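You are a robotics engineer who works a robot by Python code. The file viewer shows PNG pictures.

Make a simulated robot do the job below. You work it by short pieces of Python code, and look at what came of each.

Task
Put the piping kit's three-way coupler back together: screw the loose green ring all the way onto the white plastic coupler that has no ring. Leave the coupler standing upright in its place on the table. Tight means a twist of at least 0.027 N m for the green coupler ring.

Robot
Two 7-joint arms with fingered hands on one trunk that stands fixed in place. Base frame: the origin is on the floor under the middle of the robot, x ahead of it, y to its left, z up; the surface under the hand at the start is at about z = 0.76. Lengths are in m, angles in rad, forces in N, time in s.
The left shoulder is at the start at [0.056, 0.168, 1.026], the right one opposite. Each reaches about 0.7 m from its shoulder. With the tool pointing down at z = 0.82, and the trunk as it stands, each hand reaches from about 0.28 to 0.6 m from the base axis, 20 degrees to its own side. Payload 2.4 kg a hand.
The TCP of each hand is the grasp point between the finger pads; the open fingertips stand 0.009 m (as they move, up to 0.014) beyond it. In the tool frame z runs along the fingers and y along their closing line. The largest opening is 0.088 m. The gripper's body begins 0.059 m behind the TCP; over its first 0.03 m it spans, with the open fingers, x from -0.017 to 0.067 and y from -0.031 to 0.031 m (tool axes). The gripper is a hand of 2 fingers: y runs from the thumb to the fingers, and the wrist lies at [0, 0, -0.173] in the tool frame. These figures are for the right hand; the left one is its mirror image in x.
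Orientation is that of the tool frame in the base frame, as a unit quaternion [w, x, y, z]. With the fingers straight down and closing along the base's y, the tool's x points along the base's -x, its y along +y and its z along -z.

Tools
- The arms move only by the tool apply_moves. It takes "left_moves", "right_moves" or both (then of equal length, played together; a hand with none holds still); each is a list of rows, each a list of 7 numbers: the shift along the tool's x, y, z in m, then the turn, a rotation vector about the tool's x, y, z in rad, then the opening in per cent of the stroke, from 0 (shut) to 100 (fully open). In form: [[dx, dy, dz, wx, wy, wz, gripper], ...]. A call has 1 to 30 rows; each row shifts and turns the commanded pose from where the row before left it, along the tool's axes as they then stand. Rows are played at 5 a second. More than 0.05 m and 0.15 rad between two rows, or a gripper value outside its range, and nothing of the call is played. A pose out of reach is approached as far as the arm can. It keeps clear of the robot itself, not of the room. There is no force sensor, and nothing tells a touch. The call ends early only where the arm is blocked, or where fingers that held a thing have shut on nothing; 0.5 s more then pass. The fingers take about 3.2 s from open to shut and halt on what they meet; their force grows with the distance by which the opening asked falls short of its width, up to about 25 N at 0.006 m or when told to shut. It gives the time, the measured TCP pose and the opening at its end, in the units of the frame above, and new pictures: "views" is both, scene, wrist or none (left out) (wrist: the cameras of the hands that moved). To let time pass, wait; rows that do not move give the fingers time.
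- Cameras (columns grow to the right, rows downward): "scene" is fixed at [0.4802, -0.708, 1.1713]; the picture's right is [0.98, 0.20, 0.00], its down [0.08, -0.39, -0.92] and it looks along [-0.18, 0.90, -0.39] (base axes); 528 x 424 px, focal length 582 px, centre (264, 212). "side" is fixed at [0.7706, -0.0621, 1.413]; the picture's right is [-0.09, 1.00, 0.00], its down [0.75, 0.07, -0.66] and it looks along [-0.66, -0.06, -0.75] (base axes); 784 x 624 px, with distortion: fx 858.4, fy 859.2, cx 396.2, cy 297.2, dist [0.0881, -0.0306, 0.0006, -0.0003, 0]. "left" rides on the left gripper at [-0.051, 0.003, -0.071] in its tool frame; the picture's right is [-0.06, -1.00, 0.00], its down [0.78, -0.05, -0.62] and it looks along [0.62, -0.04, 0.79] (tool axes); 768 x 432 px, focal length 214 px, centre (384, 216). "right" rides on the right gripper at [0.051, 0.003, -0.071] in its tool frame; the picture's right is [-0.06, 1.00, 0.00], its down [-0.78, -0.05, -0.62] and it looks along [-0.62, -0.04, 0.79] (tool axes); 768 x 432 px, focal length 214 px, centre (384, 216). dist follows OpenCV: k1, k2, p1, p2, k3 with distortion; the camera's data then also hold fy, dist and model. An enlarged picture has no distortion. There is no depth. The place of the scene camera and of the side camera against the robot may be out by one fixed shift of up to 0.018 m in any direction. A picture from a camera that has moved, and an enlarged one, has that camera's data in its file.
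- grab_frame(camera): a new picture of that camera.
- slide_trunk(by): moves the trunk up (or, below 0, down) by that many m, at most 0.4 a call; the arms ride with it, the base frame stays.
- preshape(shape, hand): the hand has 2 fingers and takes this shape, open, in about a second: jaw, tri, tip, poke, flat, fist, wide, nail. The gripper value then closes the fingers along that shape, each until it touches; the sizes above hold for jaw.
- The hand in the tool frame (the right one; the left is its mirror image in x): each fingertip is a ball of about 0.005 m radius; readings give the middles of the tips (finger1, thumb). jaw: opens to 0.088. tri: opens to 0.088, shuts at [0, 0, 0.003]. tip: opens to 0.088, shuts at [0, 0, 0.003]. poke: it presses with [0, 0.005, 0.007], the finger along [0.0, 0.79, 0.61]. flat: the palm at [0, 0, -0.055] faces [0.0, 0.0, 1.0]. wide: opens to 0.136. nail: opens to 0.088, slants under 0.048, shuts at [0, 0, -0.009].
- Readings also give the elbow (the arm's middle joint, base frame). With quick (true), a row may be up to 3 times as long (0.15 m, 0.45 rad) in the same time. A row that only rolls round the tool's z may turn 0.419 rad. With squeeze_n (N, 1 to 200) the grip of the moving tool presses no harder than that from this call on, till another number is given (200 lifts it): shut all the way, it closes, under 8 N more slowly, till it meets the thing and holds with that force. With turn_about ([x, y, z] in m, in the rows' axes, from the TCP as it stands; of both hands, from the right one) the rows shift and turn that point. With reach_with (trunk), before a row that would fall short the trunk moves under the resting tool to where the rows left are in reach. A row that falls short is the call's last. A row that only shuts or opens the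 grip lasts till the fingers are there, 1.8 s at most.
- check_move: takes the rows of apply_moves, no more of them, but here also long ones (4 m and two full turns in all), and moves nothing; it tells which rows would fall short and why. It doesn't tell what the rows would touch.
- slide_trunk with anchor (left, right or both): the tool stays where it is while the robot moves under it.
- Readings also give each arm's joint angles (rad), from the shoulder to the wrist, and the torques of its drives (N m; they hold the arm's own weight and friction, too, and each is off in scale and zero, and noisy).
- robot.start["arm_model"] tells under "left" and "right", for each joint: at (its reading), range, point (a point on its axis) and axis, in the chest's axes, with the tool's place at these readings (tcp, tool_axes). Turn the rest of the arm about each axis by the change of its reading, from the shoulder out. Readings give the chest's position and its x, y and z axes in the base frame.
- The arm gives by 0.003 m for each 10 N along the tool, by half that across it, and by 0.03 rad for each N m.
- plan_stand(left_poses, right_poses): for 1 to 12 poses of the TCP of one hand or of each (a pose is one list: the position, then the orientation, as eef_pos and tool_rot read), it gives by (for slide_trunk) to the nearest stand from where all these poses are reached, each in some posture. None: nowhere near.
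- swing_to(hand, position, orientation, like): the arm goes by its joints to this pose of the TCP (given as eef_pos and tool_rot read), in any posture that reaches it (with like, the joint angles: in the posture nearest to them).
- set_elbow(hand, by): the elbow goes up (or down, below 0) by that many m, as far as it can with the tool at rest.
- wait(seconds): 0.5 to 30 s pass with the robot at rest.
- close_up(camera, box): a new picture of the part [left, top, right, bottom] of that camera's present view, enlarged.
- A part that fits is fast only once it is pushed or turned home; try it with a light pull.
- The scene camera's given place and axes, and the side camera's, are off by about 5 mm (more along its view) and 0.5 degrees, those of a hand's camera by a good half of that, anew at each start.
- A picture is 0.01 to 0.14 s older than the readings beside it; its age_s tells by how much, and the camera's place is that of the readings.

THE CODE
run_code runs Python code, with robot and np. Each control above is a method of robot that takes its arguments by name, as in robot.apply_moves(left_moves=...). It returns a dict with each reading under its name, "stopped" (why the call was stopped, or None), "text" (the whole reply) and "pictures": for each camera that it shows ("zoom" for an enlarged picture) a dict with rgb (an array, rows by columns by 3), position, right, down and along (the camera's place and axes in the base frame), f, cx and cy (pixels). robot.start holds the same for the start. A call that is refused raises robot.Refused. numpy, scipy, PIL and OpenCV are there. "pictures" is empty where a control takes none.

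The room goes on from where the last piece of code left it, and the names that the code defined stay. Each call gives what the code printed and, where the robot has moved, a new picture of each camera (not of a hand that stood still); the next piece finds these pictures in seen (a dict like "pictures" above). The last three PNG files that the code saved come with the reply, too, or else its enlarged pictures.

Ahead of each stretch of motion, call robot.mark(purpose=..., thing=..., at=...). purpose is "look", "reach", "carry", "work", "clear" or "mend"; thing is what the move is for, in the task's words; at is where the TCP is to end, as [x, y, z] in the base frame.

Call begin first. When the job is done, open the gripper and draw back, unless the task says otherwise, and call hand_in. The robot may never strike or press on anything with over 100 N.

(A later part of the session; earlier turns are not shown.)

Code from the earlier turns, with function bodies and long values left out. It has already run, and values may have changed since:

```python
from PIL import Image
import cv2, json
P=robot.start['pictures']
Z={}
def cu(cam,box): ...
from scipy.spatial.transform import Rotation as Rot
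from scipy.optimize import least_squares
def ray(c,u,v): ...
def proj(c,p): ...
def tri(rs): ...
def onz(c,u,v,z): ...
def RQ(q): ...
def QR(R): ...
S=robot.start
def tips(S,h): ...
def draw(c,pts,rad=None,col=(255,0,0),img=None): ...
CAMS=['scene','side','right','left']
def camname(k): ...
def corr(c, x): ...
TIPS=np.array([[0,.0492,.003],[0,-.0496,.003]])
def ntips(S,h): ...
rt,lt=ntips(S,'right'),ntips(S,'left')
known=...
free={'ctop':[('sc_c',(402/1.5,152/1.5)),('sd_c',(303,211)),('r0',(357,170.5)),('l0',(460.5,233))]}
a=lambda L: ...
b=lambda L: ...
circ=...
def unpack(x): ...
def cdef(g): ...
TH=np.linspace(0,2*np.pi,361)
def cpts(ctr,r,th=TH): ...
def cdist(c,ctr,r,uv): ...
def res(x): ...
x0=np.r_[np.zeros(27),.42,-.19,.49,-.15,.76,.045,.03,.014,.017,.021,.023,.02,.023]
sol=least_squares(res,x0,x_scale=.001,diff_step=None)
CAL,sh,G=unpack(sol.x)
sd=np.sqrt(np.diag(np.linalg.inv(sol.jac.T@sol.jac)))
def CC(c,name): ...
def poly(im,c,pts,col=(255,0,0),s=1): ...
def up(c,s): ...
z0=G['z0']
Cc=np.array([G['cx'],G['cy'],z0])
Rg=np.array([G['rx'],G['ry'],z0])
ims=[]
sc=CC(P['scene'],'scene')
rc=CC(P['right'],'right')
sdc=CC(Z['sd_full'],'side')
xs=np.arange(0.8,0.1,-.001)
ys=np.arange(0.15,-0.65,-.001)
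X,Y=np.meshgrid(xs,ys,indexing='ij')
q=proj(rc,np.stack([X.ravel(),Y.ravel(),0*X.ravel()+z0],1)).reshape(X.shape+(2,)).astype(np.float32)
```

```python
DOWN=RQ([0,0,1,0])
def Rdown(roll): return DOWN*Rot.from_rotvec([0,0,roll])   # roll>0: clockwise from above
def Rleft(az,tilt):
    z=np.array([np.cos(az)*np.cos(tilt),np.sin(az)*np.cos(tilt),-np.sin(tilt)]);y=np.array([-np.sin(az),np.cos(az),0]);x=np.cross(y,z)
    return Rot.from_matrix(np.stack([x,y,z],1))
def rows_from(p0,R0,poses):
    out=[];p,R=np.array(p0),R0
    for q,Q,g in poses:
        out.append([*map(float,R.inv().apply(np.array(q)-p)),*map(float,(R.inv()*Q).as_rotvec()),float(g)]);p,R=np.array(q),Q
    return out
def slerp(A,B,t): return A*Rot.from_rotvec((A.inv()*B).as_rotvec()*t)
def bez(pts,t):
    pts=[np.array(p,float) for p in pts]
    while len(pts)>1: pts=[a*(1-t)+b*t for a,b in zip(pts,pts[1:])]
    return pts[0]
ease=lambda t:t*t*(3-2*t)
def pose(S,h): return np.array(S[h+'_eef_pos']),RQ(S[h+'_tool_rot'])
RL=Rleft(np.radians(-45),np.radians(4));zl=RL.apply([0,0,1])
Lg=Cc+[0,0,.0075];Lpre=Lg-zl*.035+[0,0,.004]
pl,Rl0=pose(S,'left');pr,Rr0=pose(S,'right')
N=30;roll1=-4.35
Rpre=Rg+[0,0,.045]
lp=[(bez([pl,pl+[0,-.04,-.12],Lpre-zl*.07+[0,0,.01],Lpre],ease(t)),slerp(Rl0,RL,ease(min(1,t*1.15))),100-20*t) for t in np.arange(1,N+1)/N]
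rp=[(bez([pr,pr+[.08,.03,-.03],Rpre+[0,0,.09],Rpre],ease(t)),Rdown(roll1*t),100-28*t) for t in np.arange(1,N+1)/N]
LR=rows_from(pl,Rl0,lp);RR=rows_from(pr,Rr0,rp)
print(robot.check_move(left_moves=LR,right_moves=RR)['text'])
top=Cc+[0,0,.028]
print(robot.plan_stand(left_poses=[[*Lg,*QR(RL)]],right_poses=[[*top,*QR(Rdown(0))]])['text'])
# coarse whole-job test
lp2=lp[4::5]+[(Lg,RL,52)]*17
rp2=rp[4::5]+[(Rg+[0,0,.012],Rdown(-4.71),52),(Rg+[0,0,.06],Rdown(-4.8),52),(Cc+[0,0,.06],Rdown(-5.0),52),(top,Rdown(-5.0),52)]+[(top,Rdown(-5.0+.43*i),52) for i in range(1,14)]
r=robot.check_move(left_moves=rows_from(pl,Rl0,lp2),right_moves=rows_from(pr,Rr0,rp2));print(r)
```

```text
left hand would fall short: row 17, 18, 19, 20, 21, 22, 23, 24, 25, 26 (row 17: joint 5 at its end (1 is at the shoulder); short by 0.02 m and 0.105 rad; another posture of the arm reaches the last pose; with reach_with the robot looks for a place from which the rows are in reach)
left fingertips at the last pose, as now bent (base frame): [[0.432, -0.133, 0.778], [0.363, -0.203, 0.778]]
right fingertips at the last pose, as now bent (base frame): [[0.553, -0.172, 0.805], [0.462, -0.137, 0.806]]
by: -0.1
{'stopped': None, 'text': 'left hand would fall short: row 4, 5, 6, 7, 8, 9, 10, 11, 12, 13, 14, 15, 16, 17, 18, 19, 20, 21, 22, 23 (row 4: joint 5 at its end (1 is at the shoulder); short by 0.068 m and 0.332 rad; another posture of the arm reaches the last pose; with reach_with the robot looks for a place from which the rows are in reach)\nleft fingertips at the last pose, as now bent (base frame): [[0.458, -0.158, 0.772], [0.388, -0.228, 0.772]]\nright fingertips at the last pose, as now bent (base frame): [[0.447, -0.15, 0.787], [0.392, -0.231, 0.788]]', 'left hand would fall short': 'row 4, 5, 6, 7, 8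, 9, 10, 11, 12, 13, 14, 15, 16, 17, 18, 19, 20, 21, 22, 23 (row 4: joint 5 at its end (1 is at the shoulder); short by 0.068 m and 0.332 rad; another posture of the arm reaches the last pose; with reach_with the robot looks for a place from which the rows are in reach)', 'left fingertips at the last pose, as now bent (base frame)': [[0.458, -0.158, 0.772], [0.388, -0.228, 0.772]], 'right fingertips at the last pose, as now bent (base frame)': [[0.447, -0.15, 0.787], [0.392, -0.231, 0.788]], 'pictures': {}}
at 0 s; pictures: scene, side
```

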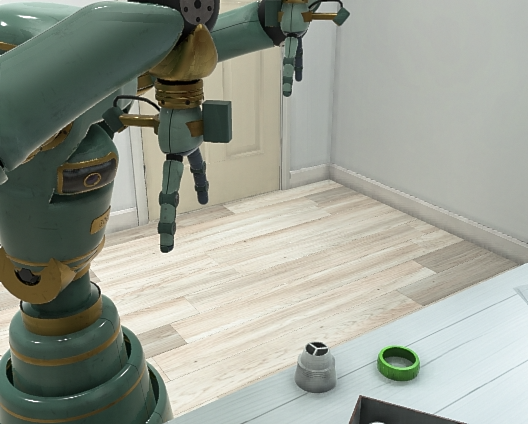

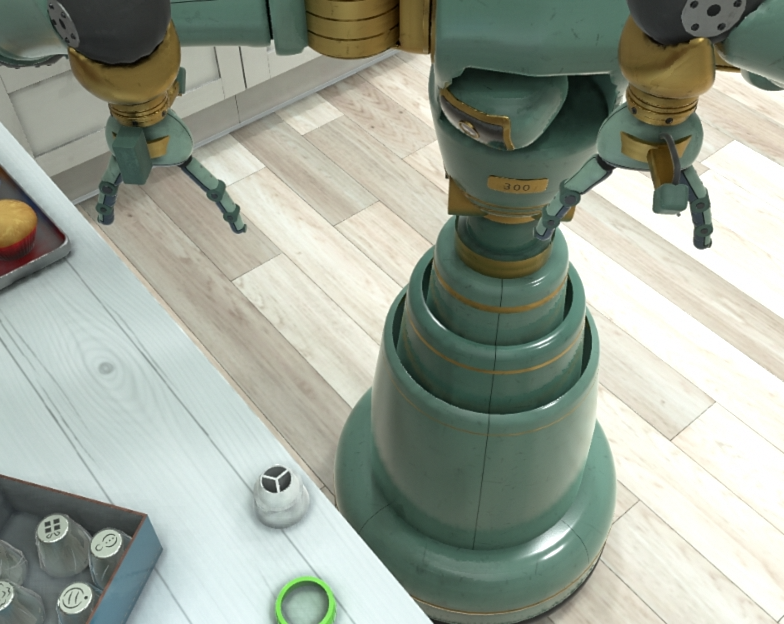

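```python
AM=robot.start['arm_model']
def fk(h,q,S=S,dz=0):
    m=AM[h];R=np.eye(3);t=np.zeros(3);pts=[]
    for i in range(7):
        p=np.array(m['point'][i]);ax=np.array(m['axis'][i]);ax/=np.linalg.norm(ax)
        pts.append(R@p+t)
        Ri=Rot.from_rotvec(ax*(q[i]-m['at'][i])).as_matrix()
        t=R@(p-Ri@p)+t;R=R@Ri
    A=np.array(S['chest axes']).T;c=np.array(S['chest position'])+[0,0,dz]
    return c+A@(R@np.array(m['tcp'])+t),Rot.from_matrix(A@R@np.array(m['tool_axes']).T),np.array(pts)@A.T+c
print(fk('left',S['left_joint angles'])[0],fk('right',S['right_joint angles'])[0])
def ik(h,p,R,q0,S=S,dz=0,fix=None,w=.003):
    lo,hi=np.array(AM[h]['range']).T
    def f(q):
        a,B,_=fk(h,q,S,dz)
        return np.r_[a-p,.2*(B*R.inv()).as_rotvec(),w*(q-q0),[] if fix is None else [q[2]-fix]]
    s=least_squares(f,np.clip(q0,lo+1e-3,hi-1e-3),bounds=(lo,hi),max_nfev=60)
    return s.x,np.linalg.norm(s.fun[:6])
for dz in (0,-.1):
  for az in (-30,-45,-65):
    for j3 in(-1.4,-1.0,-.6):
        for q0 in ([1,.3,j3,1.3,-2.5,.8,1.5],[1,.3,j3,1.3,0.5,-.8,-1.5]):
            q,e=ik('left',Lg,Rleft(np.radians(az),np.radians(4)),np.array(q0),dz=dz,fix=j3,w=.0005)
            print(dz,az,np.round(q,2),round(e,4),fk('left',q,dz=dz)[2][3])
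```

```text
[0.3516 0.0467 1.037 ] [ 0.308  -0.2696  0.9806]
0 -30 [ 1.08  0.13 -1.4   1.53 -2.86  0.64 -0.72] 0.1131 [0.2769 0.1756 0.8685]
0 -30 [ 0.71 -0.03 -1.4   1.35 -1.09 -0.8  -3.  ] 0.0192 [0.2037 0.132  0.801 ]
0 -30 [ 0.58  0.02 -0.99  1.38 -2.86  0.11 -1.44] 0.0864 [0.1845 0.152  0.7872]
0 -30 [ 0.41 -0.17 -1.    1.28 -1.55 -0.48 -3.  ] 0.0283 [0.139  0.1006 0.7762]
0 -30 [ 0.13 -0.35 -0.6   1.41 -2.86  0.02 -2.14] 0.0276 [0.0758 0.0603 0.7772]
0 -30 [ 0.13 -0.4  -0.6   1.35 -2.04 -0.11 -3.  ] 0.0196 [0.0756 0.0483 0.7828]
0 -45 [ 0.99  0.17 -1.39  1.44 -2.86  0.23 -0.92] 0.0746 [0.2617 0.1868 0.8499]
0 -45 [ 0.78  0.09 -1.4   1.44 -1.02 -0.5  -3.  ] 0.0114 [0.221  0.1658 0.8103]
0 -45 [ 0.57  0.03 -1.    1.43 -2.86  0.14 -1.47] 0.0362 [0.1808 0.1542 0.7851]
0 -45 [ 0.49 -0.04 -1.    1.36 -1.44 -0.18 -3.  ] 0.0237 [0.16   0.1348 0.7772]
0 -45 [ 0.21 -0.28 -0.6   1.49 -2.62  0.28 -2.28] 0.0 [0.0959 0.0774 0.7729]
0 -45 [ 0.21 -0.28 -0.6   1.49  0.52 -0.28  0.86] 0.0 [0.096  0.0775 0.7729]
0 -65 [ 0.9   0.17 -1.4   1.4  -1.42 -0.1  -2.51] 0.0001 [0.2445 0.1878 0.8316]
0 -65 [ 0.9   0.17 -1.4   1.41 -1.4  -0.1  -2.52] 0.0 [0.2445 0.1879 0.8316]
0 -65 [ 0.63  0.07 -1.    1.41 -1.74  0.21 -2.53] 0.0001 [0.1949 0.1633 0.7926]
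0 -65 [ 0.63  0.07 -1.    1.4  -1.74  0.21 -2.53] 0.0 [0.1949 0.1632 0.7926]
0 -65 [ 0.42 -0.17 -0.6   1.23 -1.44  0.52  3.  ] 0.0279 [0.1506 0.1066 0.7789]
0 -65 [ 0.4  -0.16 -0.6   1.4   1.23 -0.55  0.37] 0.0 [0.1441 0.1105 0.7755]
-0.1 -30 [ 1.33  0.08 -1.4   1.79 -2.86  1.1  -0.46] 0.0882 [0.3095 0.1643 0.8294]
-0.1 -30 [ 0.87  0.01 -1.4   1.55 -0.96 -0.85 -3.  ] 0.0558 [0.2386 0.1434 0.7266]
-0.1 -30 [ 0.84  0.08 -1.    1.76 -2.86  0.73 -1.14] 0.0889 [0.2402 0.1673 0.7266]
-0.1 -30 [ 0.48 -0.17 -1.    1.43 -1.53 -0.48 -3.  ] 0.0704 [0.1562 0.0994 0.683 ]
-0.1 -30 [ 0.12 -0.4  -0.59  1.72 -2.86  0.31 -2.18] 0.0474 [0.0725 0.0484 0.6825]
-0.1 -30 [ 0.12 -0.4  -0.59  1.72 -2.86  0.31 -2.18] 0.0474 [0.0725 0.0484 0.6825]
-0.1 -45 [ 1.24  0.2  -1.4   1.76 -2.86  0.68 -0.65] 0.0622 [0.2984 0.1949 0.807 ]
-0.1 -45 [ 0.95  0.14 -1.4   1.63 -0.87 -0.55 -3.  ] 0.0442 [0.2546 0.1804 0.7413]
-0.1 -45 [ 0.76  0.08 -1.    1.74 -2.86  0.55 -1.25] 0.0417 [0.2245 0.1672 0.713 ]
-0.1 -45 [ 0.58 -0.02 -1.    1.51 -1.35 -0.18 -3.  ] 0.0636 [0.1839 0.1406 0.688 ]
-0.1 -45 [ 0.26 -0.35 -0.6   1.77 -2.86  0.6  -2.03] 0.0092 [0.1077 0.0613 0.6815]
-0.1 -45 [ 0.24 -0.39 -0.6   1.78  0.18 -0.63  1.16] 0.0 [0.1018 0.0516 0.6848]
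-0.1 -65 [ 1.15  0.25 -1.4   1.67 -2.86  0.25 -0.81] 0.0143 [0.2852 0.2081 0.7862]
-0.1 -65 [ 1.07  0.23 -1.4   1.6  -0.75 -0.14 -3.  ] 0.024 [0.2742 0.2046 0.7687]
-0.1 -65 [ 0.78  0.11 -1.    1.7  -2.48  0.42 -1.61] 0.0 [0.228  0.1754 0.716 ]
-0.1 -65 [ 0.78  0.11 -1.    1.7  -2.48  0.42 -1.61] 0.0 [0.228  0.1754 0.716 ]
-0.1 -65 [ 0.48 -0.19 -0.6   1.36 -1.38  0.51  3.  ] 0.07 [0.163  0.1011 0.6855]
-0.1 -65 [ 0.48 -0.18 -0.6   1.7   0.81 -0.74  0.92] 0.0 [0.1628 0.1035 0.6847]
at 0 s; pictures: none, as the robot has not moved
```

```python
def leftpath(az,tilt=4,N=30):
    RL=Rleft(np.radians(az),np.radians(tilt));zl=RL.apply([0,0,1])
    Lpre=Lg-zl*.035+[0,0,.004]
    lp=[(bez([pl,pl+[0,-.02,-.12],Lpre-zl*.07+[0,0,.01],Lpre],ease(t)),slerp(Rl0,RL,ease(min(1,t*1.08))),100-20*t) for t in np.arange(1,N+1)/N]
    return RL,Lpre,lp
for az in(-55,-60,-65,-70,-75):
    RL,Lpre,lp=leftpath(az)
    print(az,robot.check_move(left_moves=rows_from(pl,Rl0,lp),right_moves=RR)['text'].split('\n')[0])
    lp2=lp[4::5]+[(Lg,RL,52)]*17
    print('   ',robot.check_move(left_moves=rows_from(pl,Rl0,lp2),right_moves=rows_from(pr,Rr0,rp2))['text'].split('\n')[:-2])
```

```text
-55 left hand would fall short: row 17, 18, 19, 20, 21, 22, 23, 24, 25, 26 (row 17: joint 5 at its end (1 is at the shoulder); short by 0.005 m and 0.017 rad; another posture of the arm reaches the last pose; with reach_with the robot looks for a place from which the rows are in reach)
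    ['left hand would fall short: row 4, 5, 6, 7, 8, 9 (row 4: joint 5 at its end (1 is at the shoulder); short by 0.053 m and 0.262 rad; another posture of the arm reaches the last pose; with reach_with the robot looks for a place from which the rows are in reach)']
-60 every row is in reach
    ['every row is in reach']
-65 every row is in reach
    ['every row is in reach']
-70 every row is in reach
    ['every row is in reach']
-75 every row is in reach
    ['every row is in reach']
at 0 s; pictures: scene, side
```

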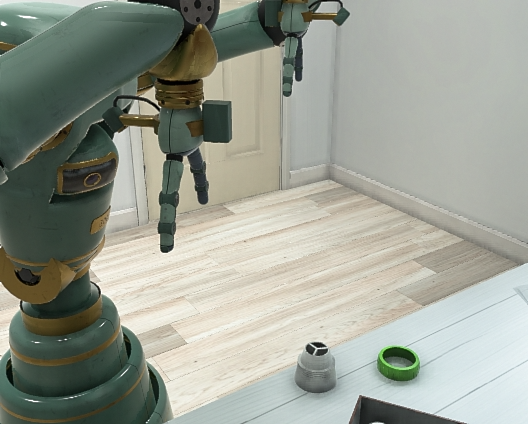

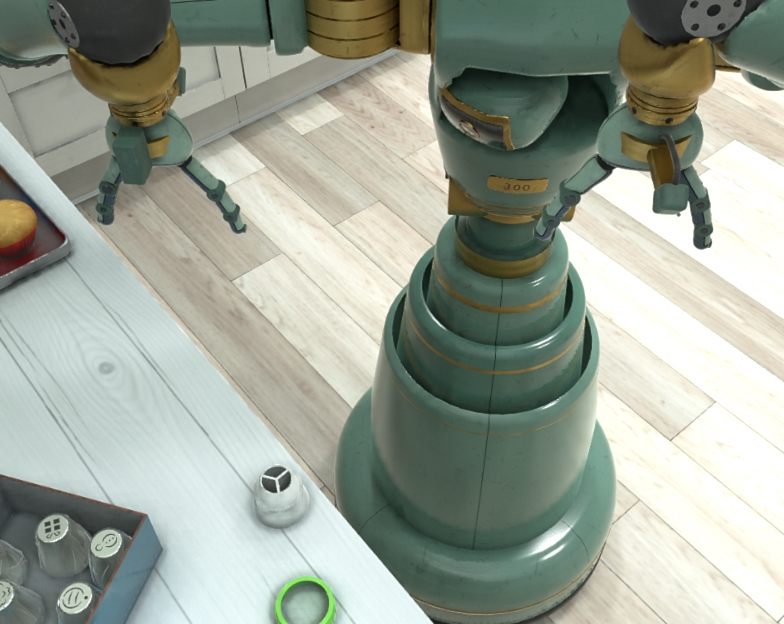

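```python
RL,Lpre,lp=leftpath(-65);zl=RL.apply([0,0,1])
lp=[(p,R,100-28*(i+1)/30) for i,(p,R,g) in enumerate(lp)]
Rpre=Rg+[0,0,.04]
rp=[(bez([pr,pr+[.08,.02,-.02],Rpre+[0,-.01,.09],Rpre],ease(t)),Rdown(roll1*t),100-28*t) for t in np.arange(1,N+1)/N]
CMD={'left':(pl,Rl0),'right':(pr,Rr0)}
LOG=[]
def show(r):
    print('stopped',r['stopped'],'clock',r['clock'])
    for h in('left','right'):
        p,R=pose(r,h)
        print(h,p,'err',(p-CMD[h][0])*1000,'roterr',(R*CMD[h][1].inv()).as_rotvec(),'w',r[h+'_width'],'tips',r[h+'_fingertips'])
        print('   q',r[h+'_joint angles'],'tau',r[h+'_joint torques'])
def go(left=None,right=None,quiet=False,**kw):
    global S
    a={}
    if left: a['left_moves']=rows_from(*CMD['left'],left)
    if right: a['right_moves']=rows_from(*CMD['right'],right)
    r=robot.apply_moves(**a,**kw)
    if left: CMD['left']=(np.array(left[-1][0]),left[-1][1])
    if right: CMD['right']=(np.array(right[-1][0]),right[-1][1])
    S=r;LOG.append(r)
    if not quiet or r['stopped']: show(r)
    return r
print(robot.check_move(left_moves=rows_from(pl,Rl0,lp),right_moves=rows_from(pr,Rr0,rp))['text'])
robot.mark(purpose='reach',thing='green ring',at=list(map(float,Rpre)))
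r=go(lp,rp);print(r['text'])
```

```text
every row is in reach
left fingertips at the last pose, as now bent (base frame): [[0.451, -0.141, 0.778], [0.362, -0.183, 0.778]]
right fingertips at the last pose, as now bent (base frame): [[0.553, -0.172, 0.8], [0.461, -0.137, 0.801]]
stopped None clock 7.1
left [ 0.4056 -0.1584  0.7787] err [-1.2063  1.4071  3.1436] roterr [-0.0026 -0.0028  0.0024] w 0.0631 tips [[0.0007, 0.0372, 0.004], [0.0004, -0.0374, 0.0029]]
   q [0.73, 0.284, -1.206, 1.625, -2.628, 0.087, -1.443] tau [5.98, -0.52, 2.47, 2.28, -0.01, -0.16, -0.09]
right [ 0.5071 -0.155   0.8038] err [-2.4399  0.4233  2.185 ] roterr [-0.0016 -0.0011 -0.0002] w 0.0635 tips [[-0.0001, 0.0372, 0.0042], [0.0003, -0.0377, 0.0031]]
   q [1.557, 0.578, -1.475, 1.278, -1.703, 1.539, -2.084] tau [10.69, 0.92, 3.71, 0.57, 0.06, 0.03, 0.08]
clock: 7.1
left_eef_pos: [0.4056, -0.1584, 0.7787]
left_tool_rot: [0.577, 0.392, 0.616, -0.366]
left_width: 0.0631
left_shape: jaw
left_fingertips: [[0.0007, 0.0372, 0.004], [0.0004, -0.0374, 0.0029]]
left_joint angles: [0.73, 0.284, -1.206, 1.625, -2.628, 0.087, -1.443]
left_joint torques: [5.98, -0.52, 2.47, 2.28, -0.01, -0.16, -0.09]
left_elbow: [0.2101, 0.2174, 0.8086]
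right_eef_pos: [0.5071, -0.155, 0.8038]
right_tool_rot: [0.001, 0.823, 0.568, 0.0]
right_width: 0.0635
right_shape: jaw
right_fingertips: [[-0.0001, 0.0372, 0.0042], [0.0003, -0.0377, 0.0031]]
right_joint angles: [1.557, 0.578, -1.475, 1.278, -1.703, 1.539, -2.084]
right_joint torques: [10.69, 0.92, 3.71, 0.57, 0.06, 0.03, 0.08]
right_elbow: [0.2922, -0.2956, 0.9914]
left joints allow a turn about the tool's z of: [1.745, -3.665]
right joints allow a turn about the tool's z of: [5.061, -0.873]
trunk travel left (down, up): [-0.257, 0.593]
chest position: [0.041, -0.0013, 1.0288]
chest axes: [[0.9892, 0.0001, -0.1463], [0.0, 1.0, 0.0006], [0.1463, -0.0006, 0.9892]]
at 7 s; pictures: scene, right, left, side
```

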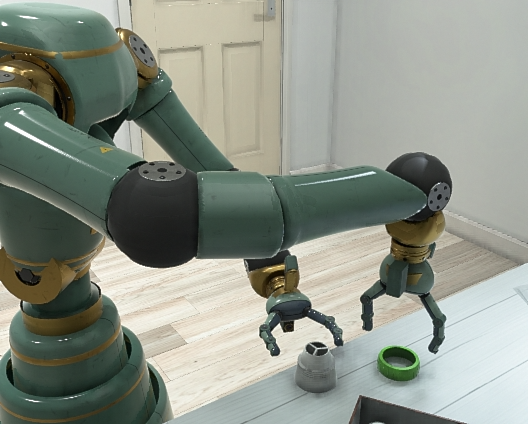

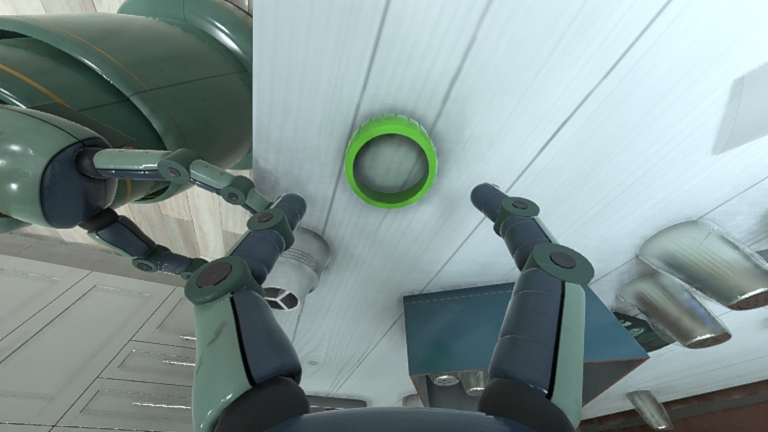

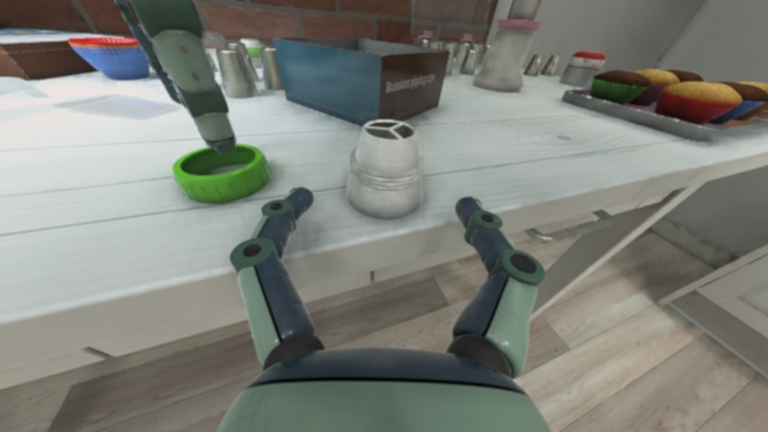

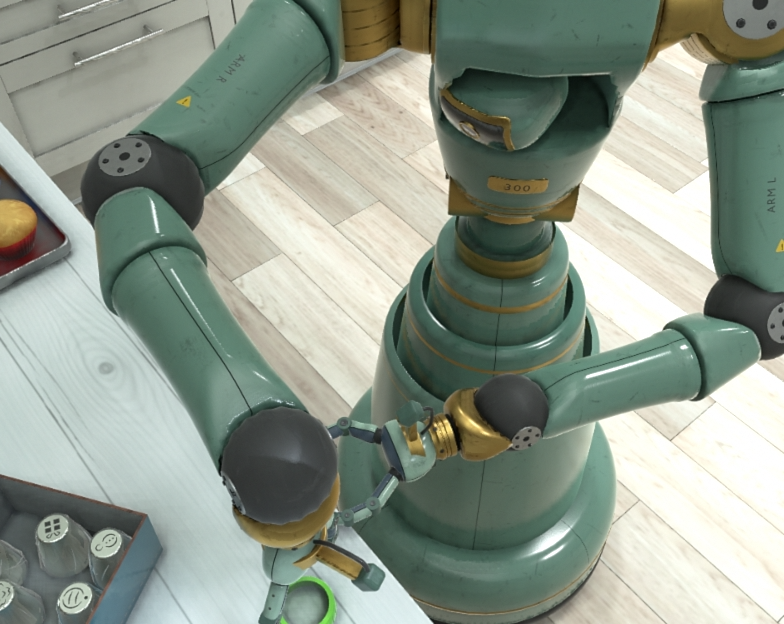

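```python
S1=S
Z['r1']=cu('right',[265,95,515,235]);Z['r1z']=cu('right',[300,108,484,212])
Z['l1']=cu('left',[270,110,500,240]);Z['l1r']=cu('left',[150,130,290,210])
Z['sc1']=cu('scene',[245,290,355,400]);Z['sc1r']=cu('scene',[345,290,460,390])
def in_tool(c,S,h):
    p,R=pose(S,h);return R.inv().apply(np.array(c['position'])-p),R.inv().apply(np.stack([c['right'],c['down'],c['along']]))
print(in_tool(Z['r0'],robot.start,'right'),in_tool(Z['r1'],S,'right'),sep='\n')
print(in_tool(Z['l0'],robot.start,'left'),in_tool(Z['l1'],S,'left'),sep='\n')
def tipsw(S,h,w=None):
    w=S[h+'_width'] if w is None else w
    p,R=pose(S,h);return p+R.apply([[0,w/2+.0053,.0033],[0,-w/2-.0057,.0033]])
def ov(k,s=1):
    c=CC(Z[k],camname(k));im=up(c,s)
    for n,(ct,r) in cdef(G).items(): poly(im,c,cpts(ct,r),s=s)
    poly(im,c,cpts(Cc+[0,0,G['hc']],.013),(0,0,255),s)
    for h in('left','right'):
        for p in tipsw(S,h): ball(im,c,p,s)
    return im
def ball(im,c,p,s=1,rad=.0055,col=(255,255,0)):
    d=p-c['position']
    if d@c['along']<.02: return
    d/=np.linalg.norm(d);e1=np.cross(d,[.3,.2,1]);e1/=np.linalg.norm(e1);e2=np.cross(d,e1)
    poly(im,c,p+rad*(np.outer(np.cos(TH),e1)+np.outer(np.sin(TH),e2)),col,s)
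Image.fromarray(ov('r1',2)).save('a.png');Image.fromarray(ov('l1',2)).save('b.png')
Image.fromarray(np.hstack([ov('sc1',1.5),ov('sc1r',1.5)])).save('c.png')
```

```text
(array([ 0.0531,  0.0016, -0.0724]), array([[-0.0625,  0.998 ,  0.0008],
       [-0.7844, -0.0486, -0.6184],
       [-0.6171, -0.0392,  0.7859]]))
(array([ 0.0509,  0.0042, -0.0713]), array([[-0.0634,  0.9981,  0.0012],
       [-0.7833, -0.0489, -0.6196],
       [-0.6184, -0.0402,  0.7849]]))
(array([-0.0509,  0.0057, -0.0707]), array([[-0.0622, -0.998 , -0.0031],
       [ 0.7838, -0.0469, -0.6191],
       [ 0.6177, -0.0409,  0.7853]]))
(array([-0.0515,  0.0032, -0.0721]), array([[-0.0618, -0.9982, -0.0017],
       [ 0.7823, -0.0473, -0.6211],
       [ 0.6198, -0.0398,  0.7838]]))
at 7 s; pictures: a.png, b.png, c.png
```

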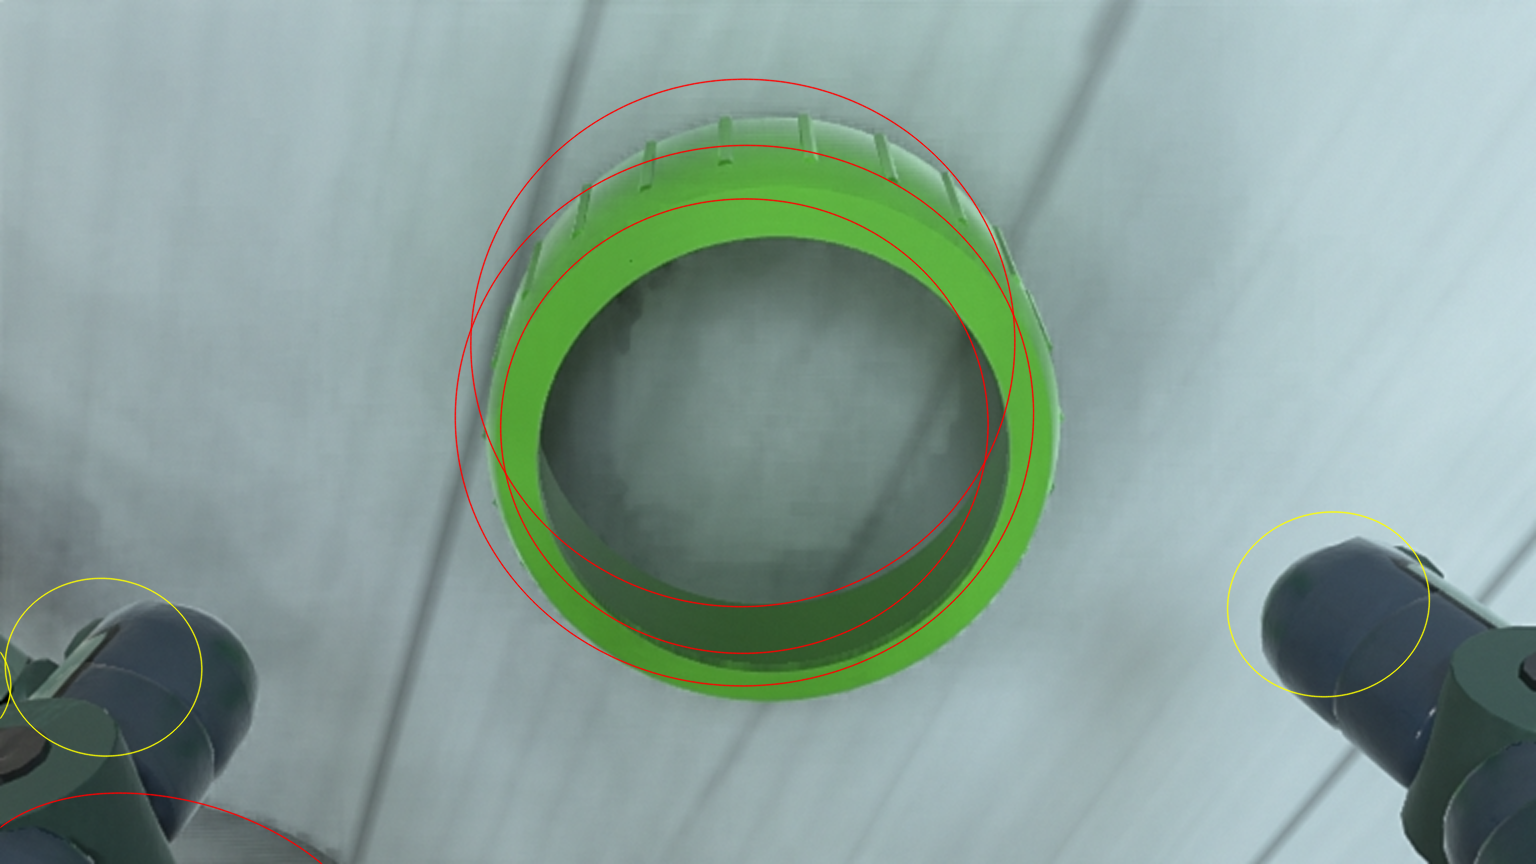

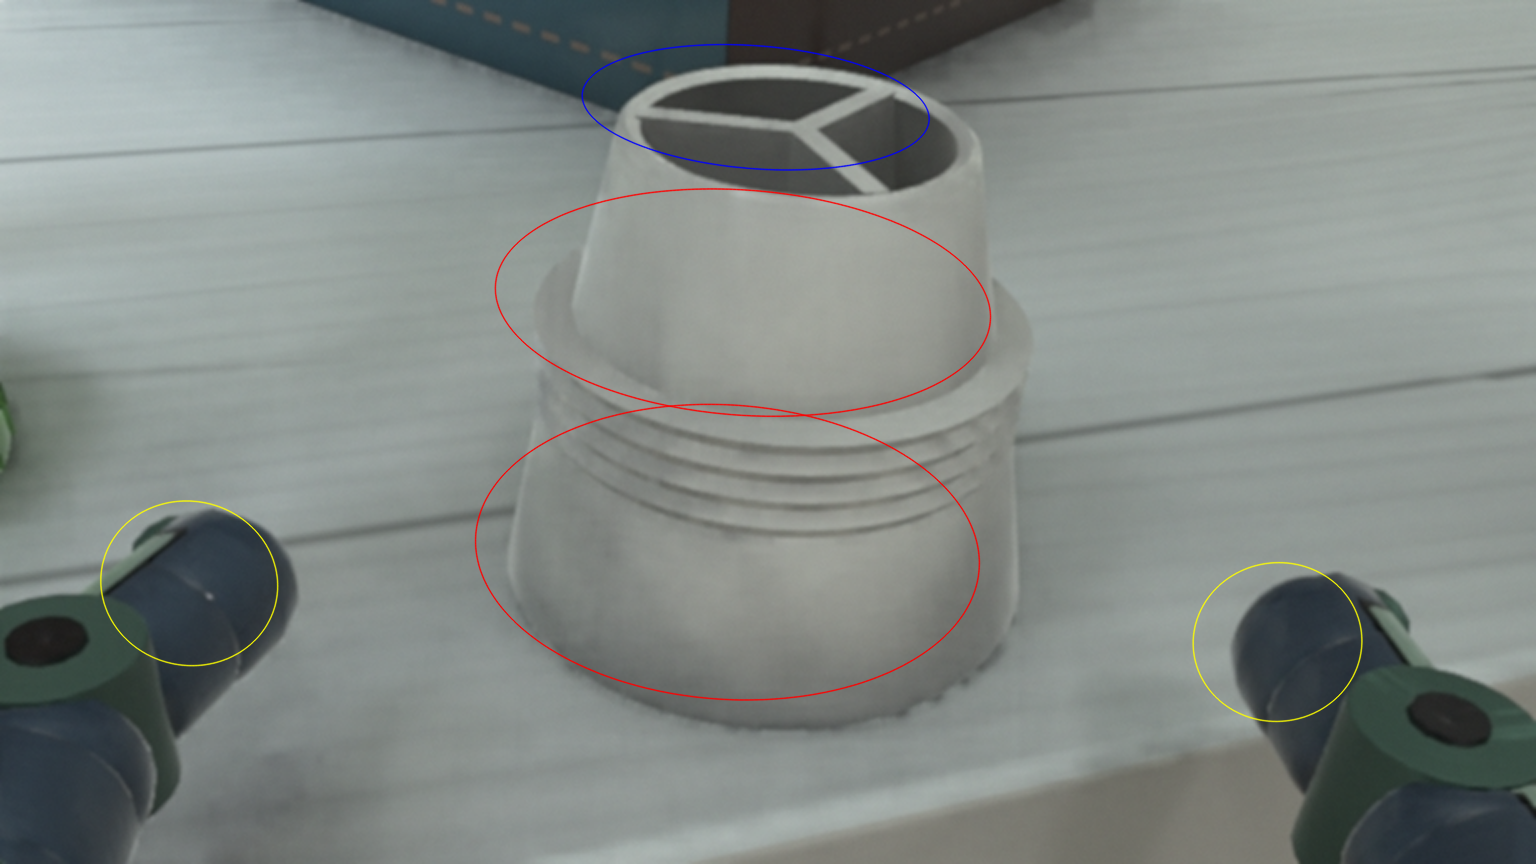

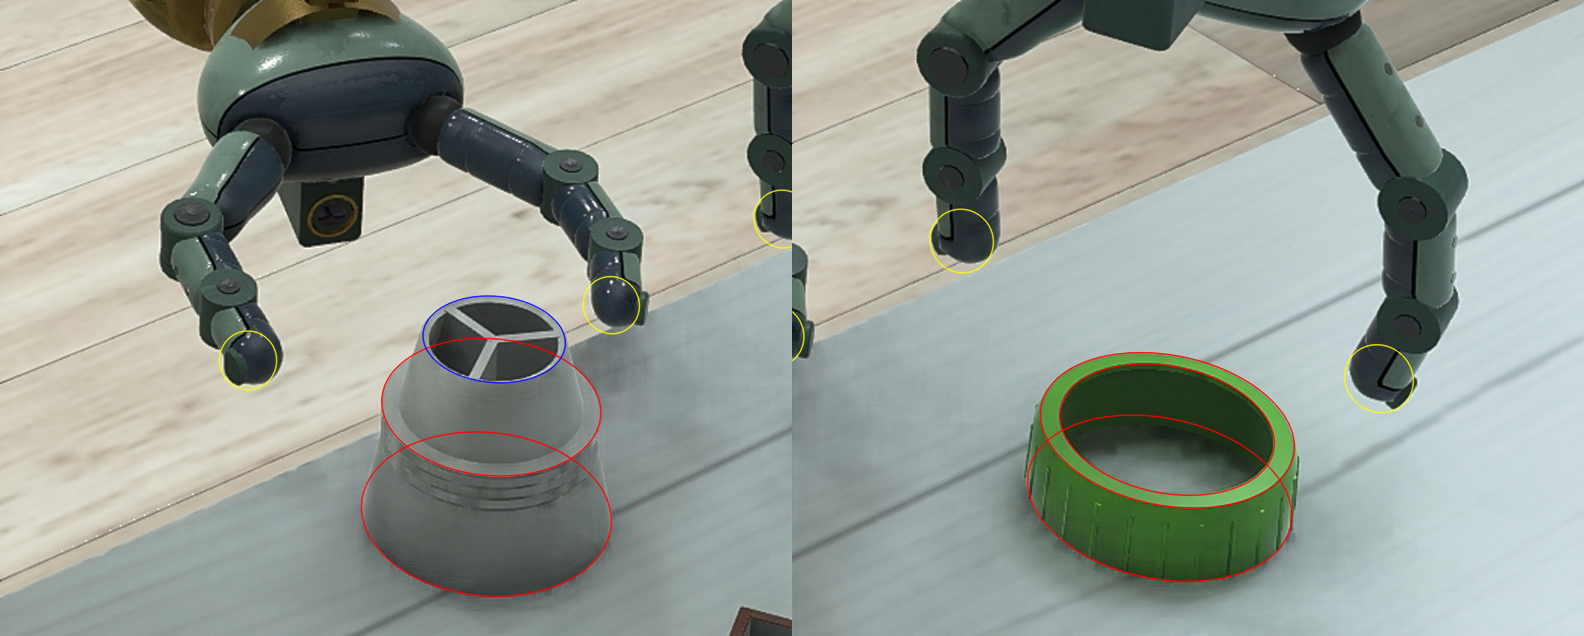

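```python
def ortho(B):
    U,_,Vt=np.linalg.svd(B);return U@Vt
MOUNT={'right':(np.array([.051,.003,-.071]),ortho(np.array([[-.0625,.998,.001],[-.7835,-.048,-.6195],[-.618,-.04,.785]]).T)),
       'left':(np.array([-.051,.003,-.071]),ortho(np.array([[-.0625,-.998,-.001],[.7835,-.048,-.6195],[.618,-.04,.785]]).T))}
def handcam(c,h,p,R,cal):
    d=dict(c);d['position']=p+R.apply(MOUNT[h][0]);d['right'],d['down'],d['along']=(R.as_matrix()@MOUNT[h][1]).T
    return corr(d,cal)
def pose_from_cam(c,h):
    R=Rot.from_matrix(ortho(np.stack([c['right'],c['down'],c['along']],1))@MOUNT[h][1].T)
    return np.array(c['position'])-R.apply(MOUNT[h][0]),R
def avgpose(S,c,h):
    a,A=pose(S,h);b_,B=pose_from_cam(c,h);return (a+b_)/2,slerp(A,B,.5)
for h,k0,k1 in(('right','r0','r1'),('left','l0','l1')):
    print(h,pose(robot.start,h)[0],pose_from_cam(Z[k0],h)[0],pose(S1,h)[0],pose_from_cam(Z[k1],h)[0],pose_from_cam(seen[h],h)[0],fk(h,S1[h+'_joint angles'],S1)[0])
HP0={(0,'right'):avgpose(robot.start,Z['r0'],'right'),(0,'left'):avgpose(robot.start,Z['l0'],'left'),(1,'right'):avgpose(S1,Z['r1'],'right'),(1,'left'):avgpose(S1,Z['l1'],'left')}
STATE={k:0 for k in Z};STATE.update({k:1 for k in('r1','r1z','l1','l1r','sc1','sc1r')})
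Z['r1c']=cu('right',[120,140,420,320]);Z['sd1']=cu('side',[240,400,450,624]);Z['l1f']=cu('left',[60,30,380,210]);STATE.update(r1c=1,sd1=1,l1f=1)
Image.fromarray(up(Z['r1c'],2)).save('a.png');Image.fromarray(up(Z['l1f'],2)).save('b.png');Image.fromarray(up(Z['sd1'],1.5)).save('c.png')
```

```text
right [ 0.3129 -0.2709  0.9781] [ 0.3107 -0.2723  0.9794] [ 0.5071 -0.155   0.8038] [ 0.5081 -0.1555  0.8041] [ 0.5081 -0.1555  0.8041] [ 0.5057 -0.1542  0.8076]
left [0.3552 0.0441 1.0343] [0.3551 0.0467 1.034 ] [ 0.4056 -0.1584  0.7787] [ 0.4053 -0.1572  0.7792] [ 0.4053 -0.1572  0.7792] [ 0.4043 -0.1588  0.7826]
at 7 s; pictures: a.png, b.png, c.png
```

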